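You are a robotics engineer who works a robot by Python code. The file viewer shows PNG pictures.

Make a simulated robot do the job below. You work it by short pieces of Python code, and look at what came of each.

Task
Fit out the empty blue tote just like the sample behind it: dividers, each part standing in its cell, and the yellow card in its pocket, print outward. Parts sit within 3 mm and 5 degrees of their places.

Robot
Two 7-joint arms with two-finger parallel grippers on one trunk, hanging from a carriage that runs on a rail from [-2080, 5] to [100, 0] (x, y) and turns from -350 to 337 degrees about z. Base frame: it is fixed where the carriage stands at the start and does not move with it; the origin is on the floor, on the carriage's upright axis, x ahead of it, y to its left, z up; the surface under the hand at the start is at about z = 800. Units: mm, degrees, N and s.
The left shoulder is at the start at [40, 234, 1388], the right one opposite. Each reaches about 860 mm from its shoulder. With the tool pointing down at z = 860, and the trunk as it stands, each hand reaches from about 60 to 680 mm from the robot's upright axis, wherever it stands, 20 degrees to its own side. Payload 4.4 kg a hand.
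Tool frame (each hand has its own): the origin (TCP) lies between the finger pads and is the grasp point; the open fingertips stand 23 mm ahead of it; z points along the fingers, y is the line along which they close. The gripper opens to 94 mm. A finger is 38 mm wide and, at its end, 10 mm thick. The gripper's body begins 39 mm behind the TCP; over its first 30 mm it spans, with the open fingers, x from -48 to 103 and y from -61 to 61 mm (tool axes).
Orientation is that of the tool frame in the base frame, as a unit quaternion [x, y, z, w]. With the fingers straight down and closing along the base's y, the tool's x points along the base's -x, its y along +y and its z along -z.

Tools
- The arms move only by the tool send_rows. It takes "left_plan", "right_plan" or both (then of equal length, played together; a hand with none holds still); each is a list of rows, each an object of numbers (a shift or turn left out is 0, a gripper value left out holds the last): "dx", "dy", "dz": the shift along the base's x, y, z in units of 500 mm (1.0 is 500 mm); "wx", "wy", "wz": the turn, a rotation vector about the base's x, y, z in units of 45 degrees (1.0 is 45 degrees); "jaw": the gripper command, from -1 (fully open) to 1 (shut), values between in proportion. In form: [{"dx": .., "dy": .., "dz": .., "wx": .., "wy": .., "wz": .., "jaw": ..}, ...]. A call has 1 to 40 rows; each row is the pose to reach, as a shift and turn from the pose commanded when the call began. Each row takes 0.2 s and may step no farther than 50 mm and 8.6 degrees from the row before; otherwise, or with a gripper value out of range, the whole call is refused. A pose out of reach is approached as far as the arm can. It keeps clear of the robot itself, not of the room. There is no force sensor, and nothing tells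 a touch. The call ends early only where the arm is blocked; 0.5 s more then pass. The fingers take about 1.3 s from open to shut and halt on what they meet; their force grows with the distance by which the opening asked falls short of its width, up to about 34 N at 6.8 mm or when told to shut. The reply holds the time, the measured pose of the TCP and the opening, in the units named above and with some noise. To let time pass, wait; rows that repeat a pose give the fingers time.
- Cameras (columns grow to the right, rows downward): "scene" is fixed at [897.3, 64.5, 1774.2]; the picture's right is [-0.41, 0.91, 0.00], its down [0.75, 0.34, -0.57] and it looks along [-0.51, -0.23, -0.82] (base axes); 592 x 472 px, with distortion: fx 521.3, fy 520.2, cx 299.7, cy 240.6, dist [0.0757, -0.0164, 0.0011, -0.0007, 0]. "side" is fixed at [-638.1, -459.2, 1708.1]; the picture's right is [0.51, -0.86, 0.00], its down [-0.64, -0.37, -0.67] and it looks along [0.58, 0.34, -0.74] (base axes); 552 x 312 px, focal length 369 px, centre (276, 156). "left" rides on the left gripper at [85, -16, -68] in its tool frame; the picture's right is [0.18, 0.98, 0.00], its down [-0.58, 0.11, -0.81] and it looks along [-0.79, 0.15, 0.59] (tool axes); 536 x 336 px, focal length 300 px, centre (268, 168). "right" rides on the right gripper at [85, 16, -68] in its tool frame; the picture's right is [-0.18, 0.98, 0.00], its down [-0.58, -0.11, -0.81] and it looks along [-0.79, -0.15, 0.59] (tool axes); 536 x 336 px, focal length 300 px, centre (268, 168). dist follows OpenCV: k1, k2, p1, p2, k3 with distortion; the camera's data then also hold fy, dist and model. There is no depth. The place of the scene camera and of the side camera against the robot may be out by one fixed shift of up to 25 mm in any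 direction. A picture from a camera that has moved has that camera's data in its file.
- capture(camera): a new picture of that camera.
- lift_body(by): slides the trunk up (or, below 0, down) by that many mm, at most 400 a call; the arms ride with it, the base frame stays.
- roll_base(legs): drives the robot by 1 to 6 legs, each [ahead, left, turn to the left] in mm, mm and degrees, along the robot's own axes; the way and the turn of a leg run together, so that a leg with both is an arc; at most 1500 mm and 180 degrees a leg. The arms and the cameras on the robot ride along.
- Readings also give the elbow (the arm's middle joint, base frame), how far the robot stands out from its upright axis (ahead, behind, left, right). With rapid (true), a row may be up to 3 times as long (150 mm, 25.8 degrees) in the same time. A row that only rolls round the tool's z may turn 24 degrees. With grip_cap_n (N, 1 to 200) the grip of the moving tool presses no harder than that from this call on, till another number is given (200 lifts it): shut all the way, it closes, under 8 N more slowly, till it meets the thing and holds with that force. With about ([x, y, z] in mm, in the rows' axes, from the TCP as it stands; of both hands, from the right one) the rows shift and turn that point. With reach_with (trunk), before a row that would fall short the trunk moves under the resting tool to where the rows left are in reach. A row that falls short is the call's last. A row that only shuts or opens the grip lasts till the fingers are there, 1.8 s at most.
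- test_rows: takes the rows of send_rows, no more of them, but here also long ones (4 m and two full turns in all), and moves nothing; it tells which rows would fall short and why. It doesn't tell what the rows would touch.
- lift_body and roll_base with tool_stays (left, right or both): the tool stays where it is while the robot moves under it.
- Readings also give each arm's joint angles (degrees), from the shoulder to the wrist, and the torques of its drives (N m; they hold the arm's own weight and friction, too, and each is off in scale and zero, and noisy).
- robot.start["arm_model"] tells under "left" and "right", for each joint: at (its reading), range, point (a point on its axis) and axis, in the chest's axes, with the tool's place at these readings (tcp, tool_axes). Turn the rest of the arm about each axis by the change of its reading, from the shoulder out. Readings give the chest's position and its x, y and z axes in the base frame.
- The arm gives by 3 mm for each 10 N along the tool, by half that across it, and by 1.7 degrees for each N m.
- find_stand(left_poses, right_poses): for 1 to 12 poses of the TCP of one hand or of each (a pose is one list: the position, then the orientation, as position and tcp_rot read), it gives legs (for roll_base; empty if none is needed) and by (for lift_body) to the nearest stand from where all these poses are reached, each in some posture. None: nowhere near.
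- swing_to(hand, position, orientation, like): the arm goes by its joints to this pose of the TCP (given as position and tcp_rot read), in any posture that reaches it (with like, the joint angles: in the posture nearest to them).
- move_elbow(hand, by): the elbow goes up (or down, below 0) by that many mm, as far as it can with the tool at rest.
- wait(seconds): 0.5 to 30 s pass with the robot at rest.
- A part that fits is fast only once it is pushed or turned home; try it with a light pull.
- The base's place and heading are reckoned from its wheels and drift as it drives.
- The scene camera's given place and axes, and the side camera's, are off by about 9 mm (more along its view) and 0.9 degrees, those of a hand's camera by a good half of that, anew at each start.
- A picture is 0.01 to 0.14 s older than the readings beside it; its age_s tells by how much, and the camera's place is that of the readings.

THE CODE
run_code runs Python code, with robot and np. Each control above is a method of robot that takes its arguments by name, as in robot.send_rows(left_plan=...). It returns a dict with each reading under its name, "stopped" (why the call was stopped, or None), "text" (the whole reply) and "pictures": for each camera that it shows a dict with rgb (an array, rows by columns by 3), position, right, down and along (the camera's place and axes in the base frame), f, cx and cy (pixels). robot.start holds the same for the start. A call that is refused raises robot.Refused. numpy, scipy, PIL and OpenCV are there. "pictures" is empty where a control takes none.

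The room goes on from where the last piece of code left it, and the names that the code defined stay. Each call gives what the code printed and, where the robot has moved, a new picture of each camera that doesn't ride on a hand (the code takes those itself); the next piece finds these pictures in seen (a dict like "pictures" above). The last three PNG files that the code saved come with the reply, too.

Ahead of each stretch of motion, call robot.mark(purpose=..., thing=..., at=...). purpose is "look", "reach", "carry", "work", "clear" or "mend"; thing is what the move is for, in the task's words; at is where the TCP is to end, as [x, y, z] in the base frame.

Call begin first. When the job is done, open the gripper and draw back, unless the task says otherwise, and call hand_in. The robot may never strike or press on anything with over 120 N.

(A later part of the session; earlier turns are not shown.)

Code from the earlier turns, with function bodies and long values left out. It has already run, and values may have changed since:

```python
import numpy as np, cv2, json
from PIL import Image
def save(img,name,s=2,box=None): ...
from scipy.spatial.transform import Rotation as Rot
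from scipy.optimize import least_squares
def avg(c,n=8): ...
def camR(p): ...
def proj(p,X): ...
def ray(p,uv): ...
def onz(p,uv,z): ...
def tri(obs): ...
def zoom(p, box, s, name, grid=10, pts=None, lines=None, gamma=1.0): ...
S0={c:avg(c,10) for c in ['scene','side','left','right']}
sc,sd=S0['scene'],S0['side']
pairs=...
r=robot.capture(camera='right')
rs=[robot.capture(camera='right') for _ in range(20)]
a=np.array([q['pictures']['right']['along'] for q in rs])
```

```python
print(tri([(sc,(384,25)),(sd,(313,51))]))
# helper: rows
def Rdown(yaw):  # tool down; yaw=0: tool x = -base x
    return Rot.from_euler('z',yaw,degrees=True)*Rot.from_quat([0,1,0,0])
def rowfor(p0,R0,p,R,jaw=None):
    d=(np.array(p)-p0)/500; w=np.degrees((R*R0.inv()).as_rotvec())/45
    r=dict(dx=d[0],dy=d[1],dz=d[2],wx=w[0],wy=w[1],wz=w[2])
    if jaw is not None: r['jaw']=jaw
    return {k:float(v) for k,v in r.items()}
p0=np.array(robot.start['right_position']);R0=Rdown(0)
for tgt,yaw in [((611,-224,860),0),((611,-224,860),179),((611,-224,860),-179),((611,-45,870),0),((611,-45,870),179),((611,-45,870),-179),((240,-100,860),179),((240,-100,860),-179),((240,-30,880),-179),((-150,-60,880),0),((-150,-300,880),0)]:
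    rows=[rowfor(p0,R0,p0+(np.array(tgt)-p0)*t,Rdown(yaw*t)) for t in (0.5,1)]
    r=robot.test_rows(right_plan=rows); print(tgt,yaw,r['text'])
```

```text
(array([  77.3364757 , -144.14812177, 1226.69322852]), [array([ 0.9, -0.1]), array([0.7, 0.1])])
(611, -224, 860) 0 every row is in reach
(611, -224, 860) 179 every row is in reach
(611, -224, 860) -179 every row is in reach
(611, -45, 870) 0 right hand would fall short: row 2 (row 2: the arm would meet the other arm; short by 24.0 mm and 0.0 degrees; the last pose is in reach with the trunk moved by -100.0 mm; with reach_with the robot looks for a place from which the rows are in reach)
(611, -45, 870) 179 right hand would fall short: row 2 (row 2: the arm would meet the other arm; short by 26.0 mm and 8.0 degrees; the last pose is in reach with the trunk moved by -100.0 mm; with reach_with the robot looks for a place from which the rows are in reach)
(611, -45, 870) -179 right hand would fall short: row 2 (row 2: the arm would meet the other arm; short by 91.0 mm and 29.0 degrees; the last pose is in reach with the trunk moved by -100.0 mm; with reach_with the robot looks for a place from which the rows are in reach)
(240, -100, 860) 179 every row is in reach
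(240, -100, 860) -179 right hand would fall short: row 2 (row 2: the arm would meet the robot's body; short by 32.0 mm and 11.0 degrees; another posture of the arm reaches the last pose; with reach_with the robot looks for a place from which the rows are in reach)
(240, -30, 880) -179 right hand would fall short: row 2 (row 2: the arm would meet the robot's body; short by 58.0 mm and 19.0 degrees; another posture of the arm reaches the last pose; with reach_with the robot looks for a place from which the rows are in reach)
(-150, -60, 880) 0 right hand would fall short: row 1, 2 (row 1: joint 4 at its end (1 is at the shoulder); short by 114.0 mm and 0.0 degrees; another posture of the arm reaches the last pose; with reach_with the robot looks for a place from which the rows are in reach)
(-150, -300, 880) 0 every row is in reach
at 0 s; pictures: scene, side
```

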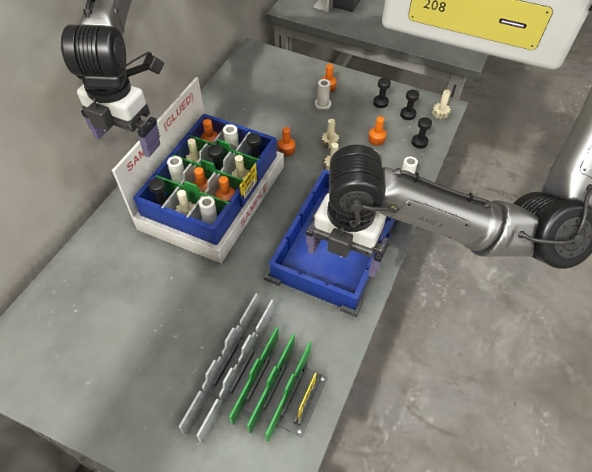

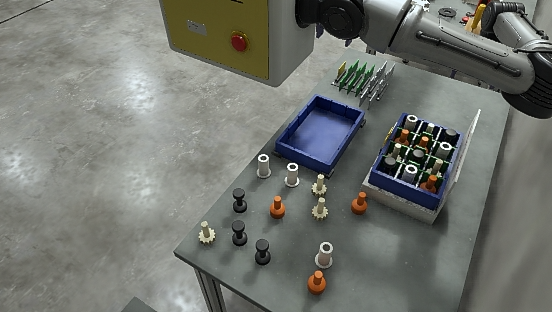

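```python
def Z(x0,y0,s): return lambda X,Y:(x0+(X+.5)/s-.5,y0+(Y+.5)/s-.5)
IM={'sc0':('scene',sc),'sd0':('side',sd),'L0':('left',S0['left']),'R0':('right',S0['right'])}
OBS=[]  # (image, point, uv, sigma)
def add(im,z,d,sig=0.4):
    for k,v in d.items(): OBS.append((im,k,np.array(z(*v)),sig))
add('L0',Z(70,0,6),{'g3_n':(543,40),'g3_tn':(561,499),'g3_tf':(572,619),'g3_f':(613,808),'g2_n':(763,83),'g2_tn':(749,529),'g2_tf':(747,644),'g2_f':(761,828),
 'g1_n':(978,124),'g1_tn':(930,558),'g1_f':(904,848),'c_n':(1125,480),'c_f':(1073,743),'scr_np':(1193,238),'scr_fp':(1113,627),'G1_f':(487,917),'G2_t1n':(110,264),'G2_t1f':(158,417),'G1_t1n':(331,299)})
add('sc0',Z(165,280,7),{'G2_n':(642,93),'G2_t1n':(481,336),'G2_t1f':(425,435),'G2_t2n':(348,561),'G2_t2f':(289,662),'G2_f':(103,1027),
 'G1_n':(751,139),'G1_t1n':(597,384),'G1_t1f':(543,484),'G1_t2n':(467,616),'G1_t2f':(411,718),'G1_f':(227,1088),
 'g3_n':(785,329),'g3_tn':(653,548),'g3_tf':(598,652),'g3_f':(456,962),'g2_n':(901,376),'g2_tn':(773,604),'g2_tf':(721,708),'g2_f':(583,1022),
 'g1_n':(1018,429),'g1_tn':(899,658),'g1_tf':(847,766),'g1_f':(711,1083),'c_n':(1055,650),'c_f':(942,912),'scr_np':(1103,692),'scr_fp':(941,1061)},0.5)
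add('R0',Z(400,0,7),{'G2_t2n':(763,661),'G2_t2f':(691,784),'G2_t1f':(865,486),'G2_f':(728,878),'G1_t2f':(888,759),'scr_nm':(724,118)})
add('sd0',Z(180,50,4.5),{'scr_np':(688,150),'scr_nm':(891,219),'c_f':(745,52),'g1_f':(803,43),'g2_f':(838,56),'g3_f':(875,67),'G1_f':(929,50),'G2_f':(967,61),
 'O1':(820,652),'O2':(438,668),'O3':(623,1010),'W1':(375,485),'W2':(507,525),'W3':(658,889),'Y1':(633,571),'Y2':(638,675),'Y3':(110,782),'K1':(264,641),'K2':(262,787),'K3':(370,873),
 'sW1':(1044,307),'sW2':(1197,432),'sW3':(1040,535),'sY1':(1130,340),'sY2':(981,431),'sY3':(1166,503),'sO1':(1013,367),'sO2':(1102,401),'sO3':(1138,575),'sK1':(1219,370),'sK2':(1072,465),'sK3':(944,497),
 'T_pm':(832,278),'T_pp':(612,198),'T_mp':(428,417),'T_mm':(673,525)},0.5)
add('sc0',Z(255,10,6),{'O1':(188,716),'O2':(751,653),'O3':(447,335),'W1':(936,908),'W3':(415,437),'Y1':(479,809),'Y2':(459,667),'Y3':(1151,492),'K1':(1020,673),'K2':(946,505),'K3':(776,432)},0.4)
add('sc0',Z(100,60,6),{'sW1':(640,853),'sW2':(447,608),'sW3':(780,416),'sY1':(490,800),'sY2':(834,587),'sY3':(550,487),'sO1':(741,717),'sO2':(593,663),'sO3':(644,370),'sK1':(343,745),'sK2':(691,542),'sK3':(924,472)},0.4)
add('sc0',Z(250,150,7),{'T_pm':(133,797),'T_pp':(752,1046),'T_mm':(516,136)},0.6)
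def corr(p,c):
    q=dict(p); R=camR(p); R2=Rot.from_rotvec(np.radians(c[3:6])).as_matrix()@R
    q['position']=p['position']+R.T@c[:3]; q['right'],q['down'],q['along']=R2; return q
CAL={c:np.zeros(6) for c in ['scene','side','left','right']}
def cam(im): return corr(IM[im][1],CAL[IM[im][0]])
def bundle(verbose=True):
    names=sorted({o[1] for o in OBS if len({q[0] for q in OBS if q[1]==o[1]})>=2})
    X0=np.array([tri([(cam(o[0]),o[2]) for o in OBS if o[1]==n])[0] for n in names])
    cs=list(CAL); idx={n:i for i,n in enumerate(names)}
    by={im:[o for o in OBS if o[0]==im and o[1] in idx] for im in IM}
    def f(x):
        C={c:x[6*i:6*i+6] for i,c in enumerate(cs)}; X=x[24:].reshape(-1,3); r=[]
        for im,os_ in by.items():
            if not os_: continue
            p=corr(IM[im][1],C[IM[im][0]])
            r.append(((proj(p,X[[idx[o[1]] for o in os_]])-np.array([o[2] for o in os_]))/np.array([o[3] for o in os_])[:,None]).ravel())
        for c in cs: r.append(C[c]/(np.array([12,12,14,.6,.6,.6]) if c in('scene','side') else np.array([3,3,3.5,.35,.35,.35])))
        return np.concatenate(r)
    s=least_squares(f,np.concatenate([CAL[c] for c in cs]+[X0.ravel()]),loss='soft_l1',f_scale=2)
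    for i,c in enumerate(cs): CAL[c]=s.x[6*i:6*i+6]
    X=s.x[24:].reshape(-1,3); PT={n:X[idx[n]] for n in names}
    if verbose:
        for c in cs: print(c,CAL[c].round(2))
        for n in names: print(n,PT[n].round(1),[(o[0],tuple((proj(cam(o[0]),PT[n])[0]-o[2]).round(1))) for o in OBS if o[1]==n and np.abs(proj(cam(o[0]),PT[n])[0]-o[2]).max()>0.7])
    return PT
PT=bundle()
```

```text
scene [-5.    3.53 -3.64 -0.46 -0.55  0.26]
side [12.96 -2.15  4.1  -0.5   0.11  0.24]
left [ 0.59 -0.35  2.29 -0.2  -0.25  0.37]
right [-0.45 -0.07 -3.36  0.39  0.3  -0.33]
G1_f [ 752.1 -185.7  852.8] []
G1_t1n [ 560.1 -185.2  871.2] []
G1_t2f [ 661.2 -186.3  873.2] [('sc0', (np.float64(-0.8), np.float64(0.1)))]
G2_f [ 729.9 -177.5  845.1] [('sc0', (np.float64(29.6), np.float64(-0.3))), ('R0', (np.float64(-0.6), np.float64(1.1))), ('sd0', (np.float64(-12.2), np.float64(1.2)))]
G2_t1f [ 591.3 -220.4  871. ] []
G2_t1n [ 560.5 -220.3  871.2] []
G2_t2f [ 661.2 -221.8  873. ] [('sc0', (np.float64(-1.0), np.float64(0.1)))]
G2_t2n [ 630.7 -220.8  871.7] []
K1 [-134.9  -54.5  872.2] []
K2 [-223.5 -114.4  872.2] []
K3 [-239.1 -198.   872.2] []
O1 [  34.3 -358.   873.2] []
O2 [ -98.2 -159.8  873.8] []
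O3 [-239.7 -356.2  872.8] []
T_mm [ 100.7 -228.7  852.9] []
T_pm [ 396.6 -227.7  856.6] []
T_pp [398.7 -31.5 856.9] []
W1 [ 11.  -45.2 875.5] []
W3 [-166.7 -341.6  873.9] []
Y1 [  33.6 -229.   873.5] []
Y2 [ -39.7 -267.9  873.3] []
Y3 [-266.7  -36.   873.4] []
c_f [646.9 -45.4 864.7] []
c_n [574.7 -45.7 865.6] []
g1_f [703.5 -80.4 852.7] []
g1_n [517.9 -80.2 853.8] []
g1_tn [595.4 -80.5 871.8] []
g2_f [ 703.5 -115.4  852.1] []
g2_n [ 517.5 -115.3  854.7] []
g2_tf [ 625.5 -115.8  871.1] []
g2_tn [ 595.6 -115.4  871.3] []
g3_f [ 703.6 -150.8  851.8] []
g3_n [ 517.7 -150.1  854. ] []
g3_tf [ 625.5 -150.5  871.3] []
g3_tn [ 595.1 -150.1  871.7] []
sK1 [ 354.5 -509.7  927.5] []
sK2 [ 215.2 -448.7  927.3] []
sK3 [ 145.7 -386.8  927.6] []
sO1 [ 284.6 -388.6  928.8] []
sO2 [ 283.7 -449.9  927.9] []
sO3 [ 143.2 -509.6  928.7] []
sW1 [ 354.9 -388.9  930. ] []
sW2 [ 284.  -510.8  929.6] []
sW3 [ 143.9 -449.3  929.5] []
sY1 [ 354.4 -449.8  927.3] []
sY2 [ 214.  -388.9  928.6] []
sY3 [ 212.9 -510.   927.6] []
scr_fp [664.1 -35.9 805.6] []
scr_nm [ 558.5 -228.1  805.1] []
scr_np [558.3 -36.  806. ] []
at 0 s; pictures: none, as the robot has not moved
```

```python
OBS[:]=[(o[0],'G1_f',o[2],o[3]) if (o[0]=='R0' and o[1]=='G2_f') else o for o in OBS]
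PT=bundle(False)
print({c:CAL[c].round(2) for c in CAL})
PT['W2']=onz(cam('sd0'),Z(180,50,4.5)(507,525),874.5)[0]
parts={k:PT[k] for k in ['O1','O2','O3','W1','W2','W3','Y1','Y2','Y3','K1','K2','K3']}
for k,v in parts.items(): print(k,v.round(1))
pl=np.array(robot.start['left_position'])
def quick(seq,dz=0):
    rows=[];lrows=[]
    for p,yaw in seq:
        rows.append(rowfor(p0,R0,np.array(p)+[0,0,dz],Rdown(yaw)))
        lrows.append(rowfor(pl,R0,(300,200,1100),Rdown(-90)))
    t=robot.test_rows(right_plan=rows,left_plan=lrows)['text']
    return t
for x0 in (0,-200,-300):
  for yaw in (90,-90):
    print('=====',x0,yaw)
    for k in ['O1','O3','W1','Y3','K3','O2']:
        P_=parts[k]
        seq=[((398,-400,1114),yaw/2),((354-x0,-70,960),yaw),((354-x0,-70,880),yaw),((354-x0,-70,960),yaw),((P_[0]-x0,P_[1],960),yaw),((P_[0]-x0,P_[1],880),yaw)]
        print(k,quick(seq)[:230])
```

```text
{'scene': array([-1.17,  4.76, -4.24, -0.36, -0.36,  0.43]), 'side': array([13.2 ,  0.44,  6.2 , -0.56,  0.09,  0.58]), 'left': array([-0.09, -0.07,  5.06, -0.27, -0.71,  0.47]), 'right': array([-0.47, -0.22, -7.66,  0.3 ,  0.66, -0.74])}
O1 [  36.9 -358.2  870.6]
O2 [ -96.8 -160.4  870.6]
O3 [-237.4 -357.6  869.4]
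W1 [ 11.9 -45.3 872.3]
W2 [  25.  -140.8  874.5]
W3 [-164.4 -342.6  870.7]
Y1 [  35.6 -229.   870.7]
Y2 [ -37.6 -268.4  870.3]
Y3 [-266.1  -37.3  869.6]
K1 [-134.1  -55.2  868.7]
K2 [-222.5 -115.5  868.6]
K3 [-237.6 -199.2  868.7]
===== 0 90
O1 every row is in reach
O3 right hand would fall short: row 5 (row 5: joint 4 at its end (1 is at the shoulder); short by 394.0 mm and 0.0 degrees; another posture of the arm reaches the last pose; with reach_with the robot looks for a place from which the 
W1 every row is in reach
Y3 every row is in reach
K3 every row is in reach
O2 every row is in reach
===== 0 -90
O1 every row is in reach
O3 right hand would fall short: row 5, 6 (row 5: joint 4 at its end (1 is at the shoulder); short by 394.0 mm and 0.0 degrees; another posture of the arm reaches the last pose; with reach_with the robot looks for a place from which t
W1 every row is in reach
Y3 every row is in reach
K3 right hand would fall short: row 5, 6 (row 5: joint 1, 7 at its end (1 is at the shoulder); short by 47.0 mm and 0.0 degrees; another posture of the arm reaches the last pose; with reach_with the robot looks for a place from which
O2 every row is in reach
===== -200 90
O1 every row is in reach
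O3 right hand would fall short: row 5 (row 5: joint 4 at its end (1 is at the shoulder); short by 165.0 mm and 0.0 degrees; another posture of the arm reaches the last pose; with reach_with the robot looks for a place from which the 
W1 every row is in reach
Y3 every row is in reach
K3 right hand would fall short: row 5 (row 5: joint 4 at its end (1 is at the shoulder); short by 141.0 mm and 0.0 degrees; another posture of the arm reaches the last pose; with reach_with the robot looks for a place from which the 
O2 every row is in reach
===== -200 -90
O1 every row is in reach
O3 right hand would fall short: row 5 (row 5: joint 4 at its end (1 is at the shoulder); short by 165.0 mm and 0.0 degrees; another posture of the arm reaches the last pose; with reach_with the robot looks for a place from which the 
W1 every row is in reach
Y3 every row is in reach
K3 right hand would fall short: row 5 (row 5: joint 4 at its end (1 is at the shoulder); short by 141.0 mm and 0.0 degrees; another posture of the arm reaches the last pose; with reach_with the robot looks for a place from which the 
O2 every row is in reach
===== -300 90
O1 right hand would fall short: row 3 (row 3: the arm is stretched; short by 40.0 mm and 0.0 degrees; another posture of the arm reaches the last pose; with reach_with the robot looks for a place from which the rows are in reach)
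O3 right hand would fall short: row 3 (row 3: the arm is stretched; short by 40.0 mm and 0.0 degrees; another posture of the arm reaches the last pose; with reach_with the robot looks for a place from which the rows are in reach)
W1 right hand would fall short: row 3 (row 3: the arm is stretched; short by 40.0 mm and 0.0 degrees; another posture of the arm reaches the last pose; with reach_with the robot looks for a place from which the rows are in reach)
Y3 right hand would fall short: row 3 (row 3: the arm is stretched; short by 40.0 mm and 0.0 degrees; another posture of the arm reaches the last pose; with reach_with the robot looks for a place from which the rows are in reach)
K3 right hand would fall short: row 3, 5 (row 3: the arm is stretched; short by 40.0 mm and 0.0 degrees; another posture of the arm reaches the last pose; with reach_with the robot looks for a place from which the rows are in reach)
O2 right hand would fall short: row 3 (row 3: the arm is stretched; short by 40.0 mm and 0.0 degrees; another posture of the arm reaches the last pose; with reach_with the robot looks for a place from which the rows are in reach)
===== -300 -90
O1 right hand would fall short: row 3 (row 3: the arm is stretched; short by 40.0 mm and 0.0 degrees; another posture of the arm reaches the last pose; with reach_with the robot looks for a place from which the rows are in reach)
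O3 right hand would fall short: row 3 (row 3: the arm is stretched; short by 40.0 mm and 0.0 degrees; another posture of the arm reaches the last pose; with reach_with the robot looks for a place from which the rows are in reach)
W1 right hand would fall short: row 3 (row 3: the arm is stretched; short by 40.0 mm and 0.0 degrees; another posture of the arm reaches the last pose; with reach_with the robot looks for a place from which the rows are in reach)
Y3 right hand would fall short: row 3 (row 3: the arm is stretched; short by 40.0 mm and 0.0 degrees; another posture of the arm reaches the last pose; with reach_with the robot looks for a place from which the rows are in reach)
K3 right hand would fall short: row 3, 5 (row 3: the arm is stretched; short by 40.0 mm and 0.0 degrees; another posture of the arm reaches the last pose; with reach_with the robot looks for a place from which the rows are in reach)
O2 right hand would fall short: row 3 (row 3: the arm is stretched; short by 40.0 mm and 0.0 degrees; another posture of the arm reaches the last pose; with reach_with the robot looks for a place from which the rows are in reach)
at 0 s; pictures: scene, side
```

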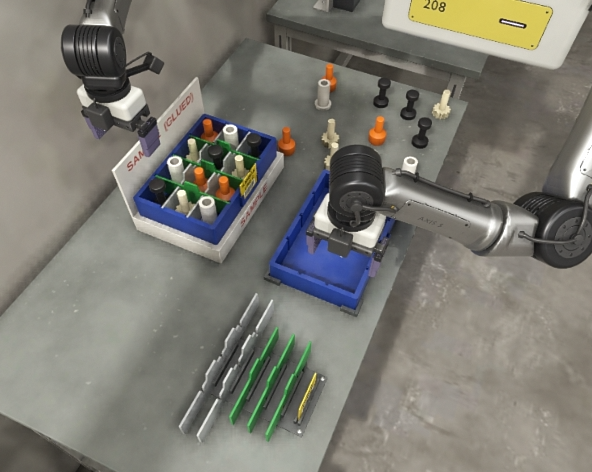

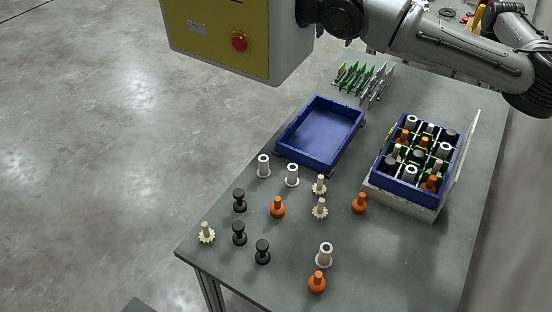

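```python
print('table back edge',onz(cam('sc0'),[(0,316),(120,181),(246,39)],800).round())
print('table front edge',onz(cam('sc0'),[(467,102),(400,262),(320,470)],800).round())
AM=robot.start['arm_model']
def fk(hand,q,allp=False):
    m=AM[hand]; T=np.eye(4); pts=[]
    for i in range(7):
        a=np.array(m['axis'][i]);p=np.array(m['point'][i]); pts.append(T[:3,:3]@p+T[:3,3])
        R=Rot.from_rotvec(a/np.linalg.norm(a)*np.radians(q[i]-m['at'][i])).as_matrix()
        M=np.eye(4);M[:3,:3]=R;M[:3,3]=p-R@p;T=T@M
    P_=T[:3,:3]@np.array(m['tcp'])+T[:3,3]; R=T[:3,:3]@np.array(m['tool_axes']).T
    return (P_,R,pts) if allp else (P_,R)
def ik(hand,p,R,q0,chest=(0,0,1387.3)):
    rg=np.array(AM[hand]['range']); q0=np.clip(q0,rg[:,0]+.01,rg[:,1]-.01)
    def f(q):
        P_,Rm=fk(hand,q)
        return np.r_[P_+chest-p,300*Rot.from_matrix(Rm@R.as_matrix().T).as_rotvec(),0.02*(q-q0)]
    s=least_squares(f,q0,bounds=(rg[:,0],rg[:,1])); return s.x,np.abs(s.fun[:6]).max()
def T2(rs,ls):
    r=robot.test_rows(right_plan=[rowfor(p0,R0,p,Rdown(y)) for p,y in rs],left_plan=[rowfor(pl,R0,p,Rdown(y)) for p,y in ls]); return r
for lp in [((300,125,1060),-100),((330,125,1090),-110)]:
  for tgt in [(610,-80,875),(610,-45,862),(610,-80,950),(610,-115,875)]:
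    r=T2([((500,-350,1050),0),((610,-220,950),0),(tgt,0)],[((350,20,1083),-90),lp,lp]); print(lp,tgt,r['text'][:300])
print(r.keys())
```

```text
table back edge [[ 706. -677.  800.]
 [ 307. -678.  800.]
 [-332. -670.  800.]]
table front edge [[-337.   18.  800.]
 [ 243.   18.  800.]
 [ 708.   25.  800.]]
((300, 125, 1060), -100) (610, -80, 875) every row is in reach
((300, 125, 1060), -100) (610, -45, 862) every row is in reach
((300, 125, 1060), -100) (610, -80, 950) every row is in reach
((300, 125, 1060), -100) (610, -115, 875) every row is in reach
((330, 125, 1090), -110) (610, -80, 875) every row is in reach
((330, 125, 1090), -110) (610, -45, 862) every row is in reach
((330, 125, 1090), -110) (610, -80, 950) every row is in reach
((330, 125, 1090), -110) (610, -115, 875) every row is in reach
dict_keys(['stopped', 'text', 'every row is in reach', 'pictures'])
at 0 s; pictures: scene, side
```

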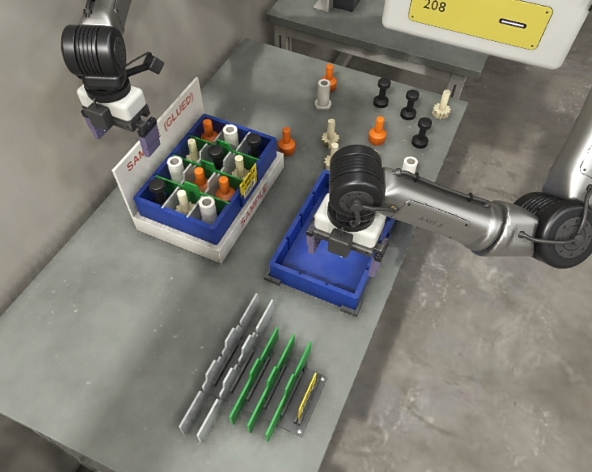

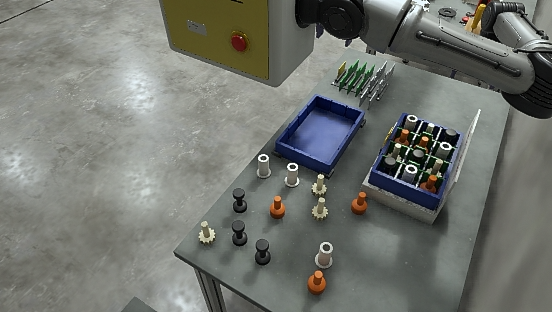

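```python
from scipy.spatial.transform import Slerp
CMD={'left':[np.array([444.4,-58.5,1083.2]),Rdown(0)],'right':[np.array([396.8,-502.2,1114.8]),Rdown(0)]}
JAW={'left':-1.0,'right':-1.0}
def g2j(g): return float(np.clip(1-g/47.,-1,1))
def W(p,R=None,v=44,gap=None,b=30):
    if R is not None and not isinstance(R,Rot): R=Rdown(R)
    return dict(p=np.array(p,float),R=R,v=v,gap=gap,b=b)
def traj(hand,wps,n=None,acc=16.,wmax=8.0):
    P_=[CMD[hand][0]];Rs=[CMD[hand][1]];J=[JAW[hand]]
    for w in wps:
        P_.append(w['p']);Rs.append(w['R'] if w['R'] is not None else Rs[-1]);J.append(g2j(w['gap']) if w['gap'] is not None else J[-1])
    P_=np.array(P_);m=len(wps); sl=Slerp(np.arange(m+1),Rot.concatenate(Rs))
    L=np.linalg.norm(np.diff(P_,axis=0),axis=1)
    u=np.linspace(0,m,200*m+1); pos=np.stack([np.interp(u,np.arange(m+1),P_[:,i]) for i in range(3)],1)
    for k in range(1,m):
        b=min(wps[k-1]['b'],.49*L[k-1],.49*L[k])
        if b<0.5: continue
        ua,ub=k-b/L[k-1],k+b/L[k]; A=P_[k]+(P_[k-1]-P_[k])*b/L[k-1];B=P_[k]+(P_[k+1]-P_[k])*b/L[k]
        s=(u>=ua)&(u<=ub); t=np.where(u[s]<k,.5*(u[s]-ua)/(k-ua),.5+.5*(u[s]-k)/(ub-k))[:,None]
        pos[s]=(1-t)**2*A+2*t*(1-t)*P_[k]+t*t*B
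    RR=sl(u); dth=np.degrees((RR[1:]*RR[:-1].inv()).magnitude()); ds=np.linalg.norm(np.diff(pos,axis=0),axis=1)
    seg=np.minimum((u[:-1]+1e-9).astype(int),m-1); vm=np.array([wps[i]['v'] for i in seg],float)
    de=np.maximum(np.maximum(ds,dth*44/wmax),1e-6)
    v=np.r_[vm,vm[-1]]; v[0]=min(v[0],8);v[-1]=min(v[-1],4)
    for i in range(len(de)): v[i+1]=min(v[i+1],np.sqrt(v[i]**2+2*acc*de[i]))
    for i in range(len(de)-1,-1,-1): v[i]=min(v[i],np.sqrt(v[i+1]**2+2*acc*de[i]))
    t=np.r_[0,np.cumsum(de/(.5*(v[1:]+v[:-1])))]
    N=max(int(np.ceil(t[-1])),1)
    if n is not None: N=max(N,n)
    ui=np.interp(np.arange(1,N+1)*t[-1]/N,t,u); ui[-1]=m
    return [(np.array([np.interp(x,u,pos[:,i]) for i in range(3)]),sl(x),float(np.interp(x,np.arange(m+1),J))) for x in ui]
LOG=[]
def status(r,hands=('right',)):
    s='t=%.1f stopped=%s chest=%s'%(r['clock'],r['stopped'],r['chest position'])
    for h in hands:
        e=np.array(r[h+'_position'])-CMD[h][0]; er=np.degrees((Rot.from_quat(r[h+'_tcp_rot'])*CMD[h][1].inv()).as_rotvec())
        s+='\n %s pos %s err %s rot %s gap %s q %s tq %s'%(h,r[h+'_position'],e.round(1),er.round(2),r[h+'_finger_gap'],r[h+'_joint angles'],r[h+'_joint torques'])
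    print(s)
def go(right=None,left=None,test=False,quiet=False,**kw):
    global last
    pl_={h:w for h,w in (('right',right),('left',left)) if w}
    n=max(len(traj(h,w)) for h,w in pl_.items()); T={h:traj(h,w,n) for h,w in pl_.items()}
    rows={h+'_plan':[rowfor(CMD[h][0],CMD[h][1],p,R,j) for p,R,j in T[h]] for h in T}
    if test:
        r=robot.test_rows(**rows); print(n,'rows:',r['text'][:400]); return r
    r=robot.send_rows(**rows,**kw); last=r
    for h in T: CMD[h]=[T[h][-1][0],T[h][-1][1]]; JAW[h]=T[h][-1][2]
    LOG.append((r['clock'],{h:(CMD[h][0].copy(),CMD[h][1]) for h in CMD},{k:v for k,v in r.items() if k!='pictures'}))
    if r['stopped']: print('!!! STOPPED',r['text'])
    if not quiet: status(r,list(T))
    return r
def grip(gap,hand='right',**kw):
    global last
    r=robot.send_rows(**{hand+'_plan':[{'jaw':g2j(gap)}]},**kw); JAW[hand]=g2j(gap); last=r
    LOG.append((r['clock'],{h:(CMD[h][0].copy(),CMD[h][1]) for h in CMD},{k:v for k,v in r.items() if k!='pictures'}))
    status(r,[hand]); return r
INFO={}
def shot(name,c,n=6):
    IM[name]=(c,avg(c,n)); INFO[name]=dict(cmd=(CMD[c][0].copy(),CMD[c][1]) if c in CMD else None,r={k:v for k,v in last.items() if k!='pictures'}); return IM[name][1]
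go(right=[W((480,-270,1030),0,gap=70)],left=[W((330,10,1075),-90)],test=True)
robot.mark(purpose='reach',thing='grey long divider',at=[610,-221,856])
r=go(right=[W((480,-270,1030),0,gap=70)],left=[W((330,10,1075),-90)])
print(r['text'])
for n_,c in (('L1','left'),('R1','right'),('sc1','scene'),('sd1','side')): shot(n_,c)
for n_ in ('L1','R1'): print({k:v for k,v in IM[n_][1].items() if k!='rgb'})
zoom(IM['L1'][1],(0,0,536,336),2.6,'a.png',grid=20); zoom(IM['R1'][1],(0,0,536,336),2.6,'b.png',grid=20)
```

```text
14 rows: every row is in reach
t=3.3 stopped=None chest=[-0.5, -0.3, 1387.4]
 right pos [479.9, -270.8, 1029.8] err [-0.1 -0.8 -0.2] rot [-0.11  0.23  0.  ] gap 71.1 q [32.5, 40.7, -41.5, 103.5, 51.5, -101.0, 40.7] tq [13.79, 7.24, 6.15, 5.31, -0.01, 0.22, -0.12]
 left pos [330.4, 9.1, 1074.7] err [ 0.4 -0.9 -0.3] rot [ 0.08  0.24 -0.  ] gap 93.9 q [62.5, 20.3, -90.0, 121.6, 63.2, -95.2, 10.1] tq [20.7, -0.41, 7.12, 2.81, 0.19, -0.03, 0.05]
clock: 3.3
left_position: [330.4, 9.1, 1074.7]
left_tcp_rot: [0.707, 0.707, -0.001, -0.002]
left_finger_gap: 93.9
left_joint angles: [62.5, 20.3, -90.0, 121.6, 63.2, -95.2, 10.1]
left_joint torques: [20.7, -0.41, 7.12, 2.81, 0.19, -0.03, 0.05]
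left_elbow: [361.6, 337.0, 1222.3]
right_position: [479.9, -270.8, 1029.8]
right_tcp_rot: [0.0, 1.0, -0.001, -0.002]
right_finger_gap: 71.1
right_joint angles: [32.5, 40.7, -41.5, 103.5, 51.5, -101.0, 40.7]
right_joint torques: [13.79, 7.24, 6.15, 5.31, -0.01, 0.22, -0.12]
right_elbow: [218.9, -463.9, 1150.7]
left joints allow a turn about the tool's z of: [190.0, -170.0]
right joints allow a turn about the tool's z of: [140.0, -220.0]
trunk travel left (down, up): [-525.0, 245.0]
robot x, y, heading: [-2.3, 0.5, 0.1]
stands out: [535.0, 94.0, 394.0, 548.0]
chest position: [-0.5, -0.3, 1387.4]
chest axes: [[1.0, 0.0, 0.0], [0.0, 1.0, 0.0], [0.0, 0.0, 1.0]]
{'position': array([ 315.8,   95.1, 1142.4]), 'right': array([ 0.9828,  0.1846, -0.0038]), 'down': array([ 0.1122, -0.581 ,  0.8061]), 'along': array([ 0.1466, -0.7927, -0.5918]), 'f': 299.9, 'cx': 268.0, 'cy': 168.0, 'age_s': 0.014}
{'position': array([ 393.3, -253.8, 1098. ]), 'right': array([ 0.184 ,  0.9829, -0.002 ]), 'down': array([ 0.5829, -0.1075,  0.8054]), 'along': array([ 0.7914, -0.1494, -0.5929]), 'f': 299.9, 'cx': 268.0, 'cy': 168.0, 'age_s': 0.014}
at 3 s; pictures: scene, side, a.png, b.png
```

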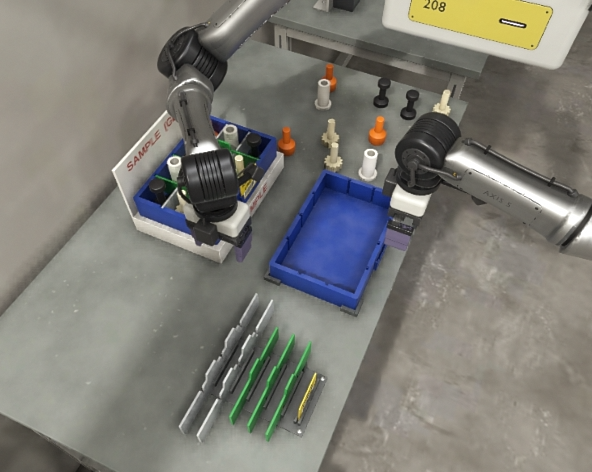

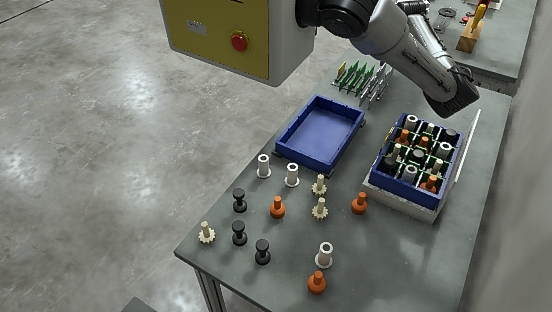

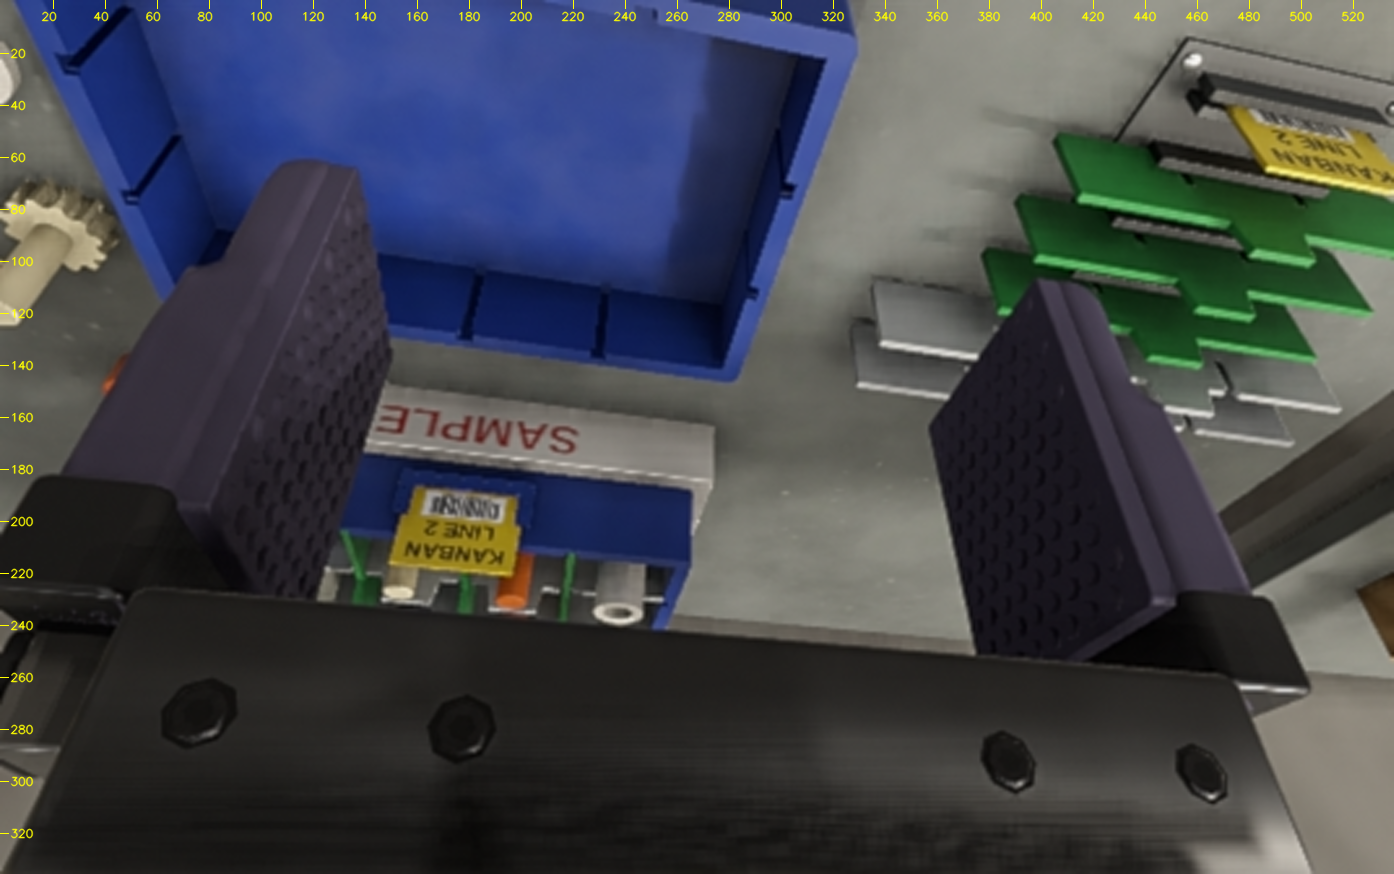

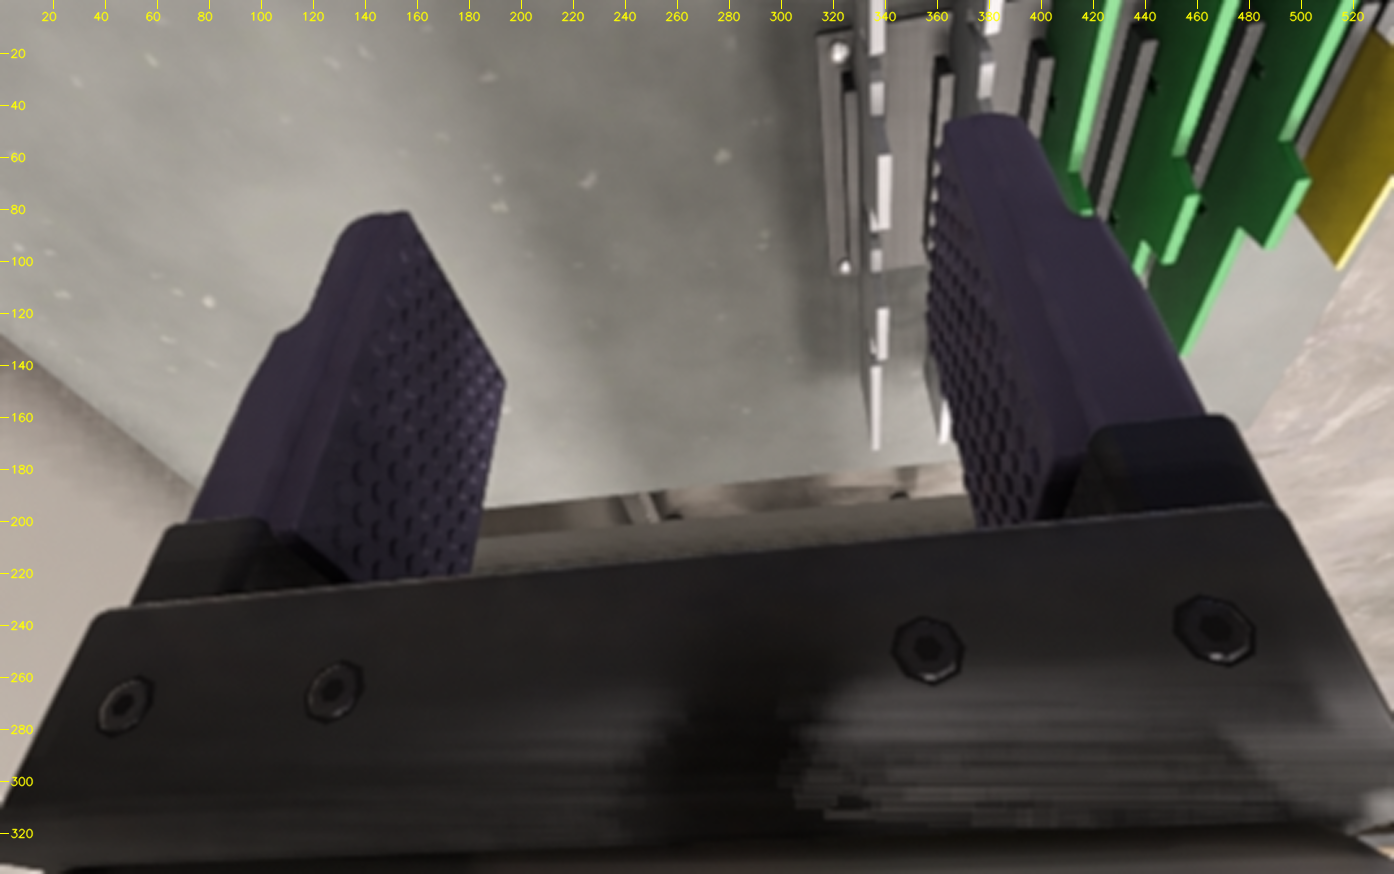

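```python
zoom(IM['L1'][1],(150,0,350,160),7,'a.png',gamma=0.7)
zoom(IM['L1'][1],(0,0,130,130),9,'b.png',gamma=0.7)
zoom(IM['L1'][1],(320,0,536,185),6.4,'c.png',gamma=0.8)
```

```text
at 3 s; pictures: a.png, b.png, c.png
```

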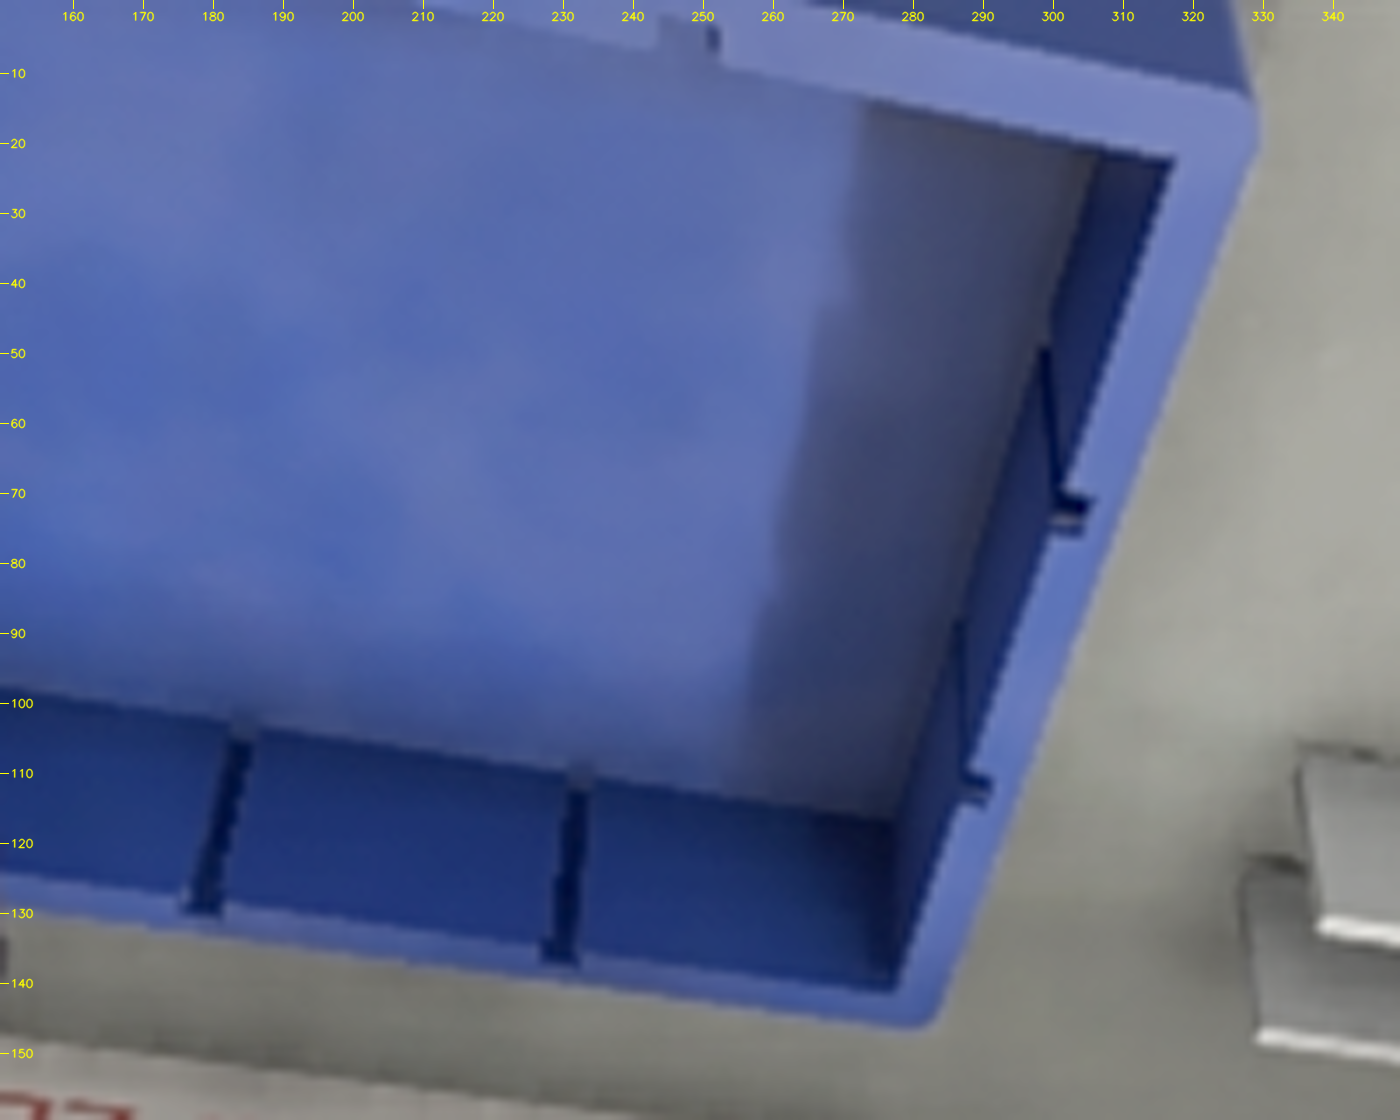

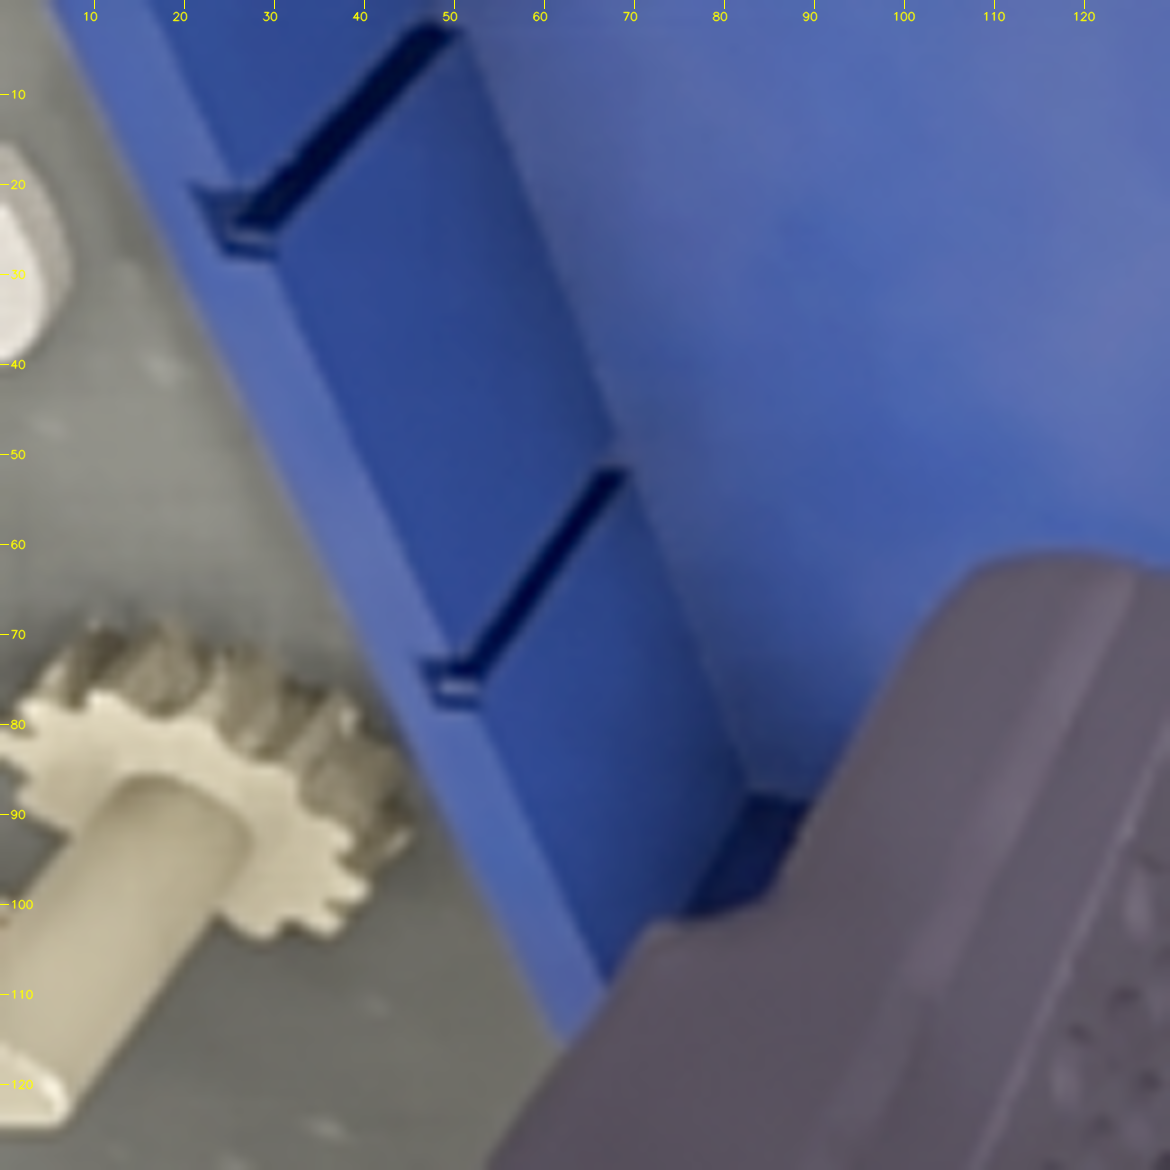

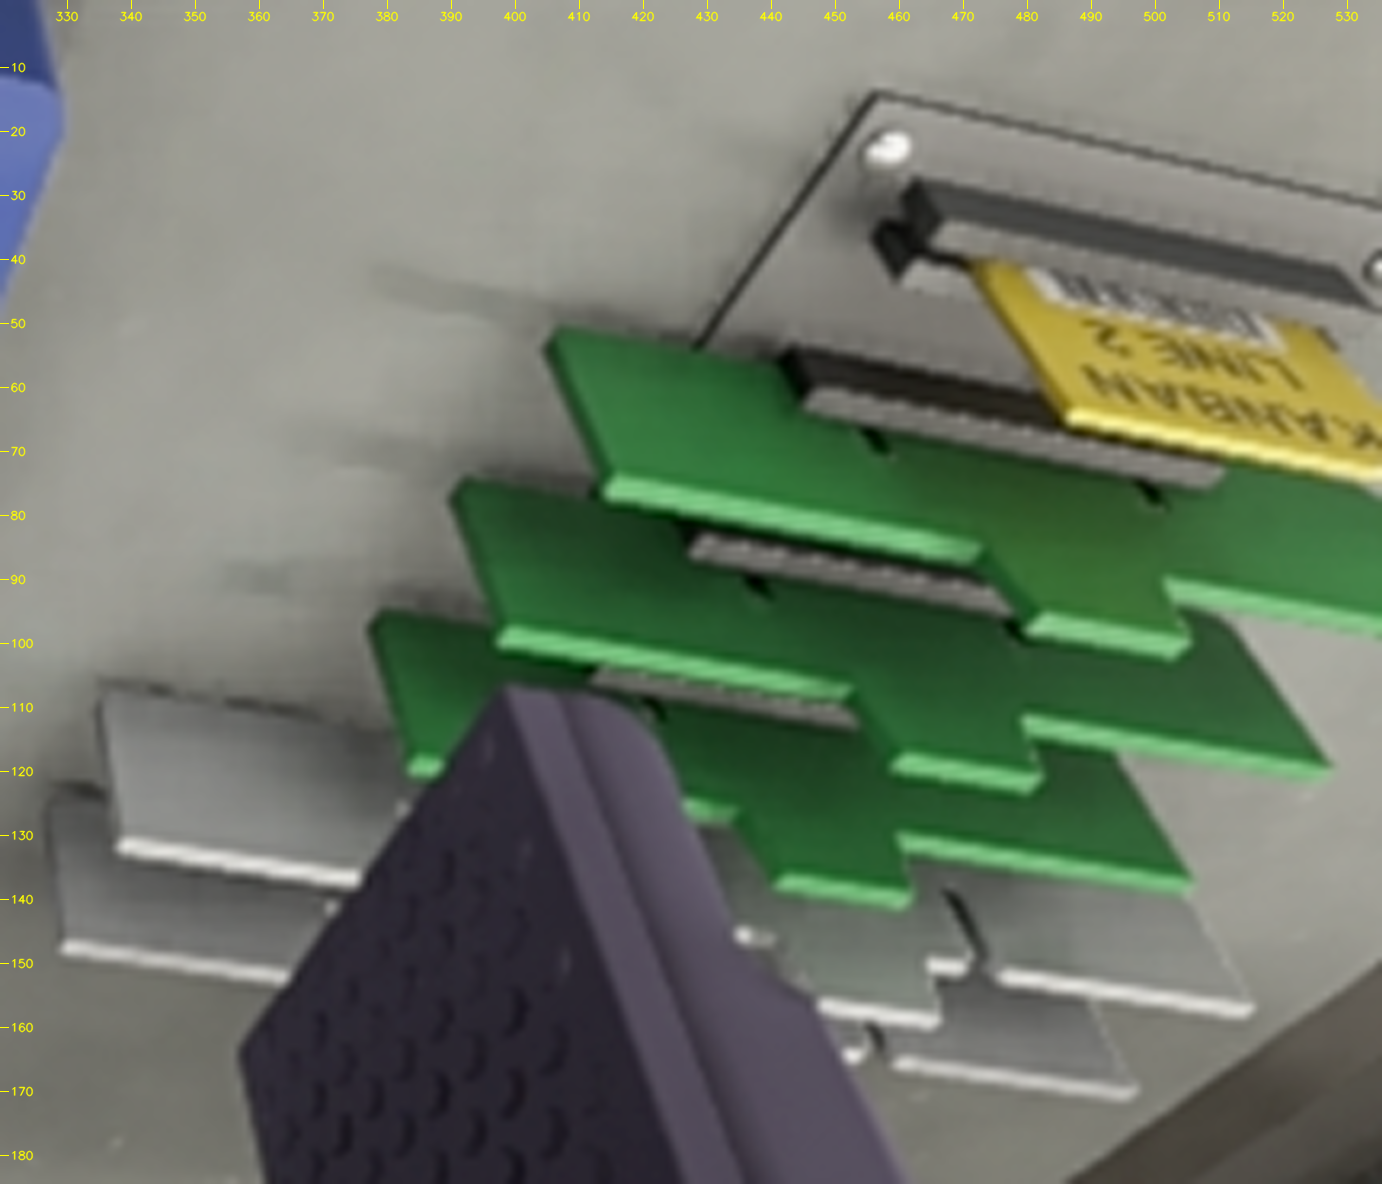

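```python
zoom(IM['R1'][1],(305,0,536,185),6,'a.png',gamma=0.8)
zoom(IM['sc1'][1],(255,130,405,325),7,'b.png',gamma=0.8)
zoom(IM['L1'][1],(120,140,290,250),8,'c.png',gamma=0.7)
```

```text
at 3 s; pictures: a.png, b.png, c.png
```

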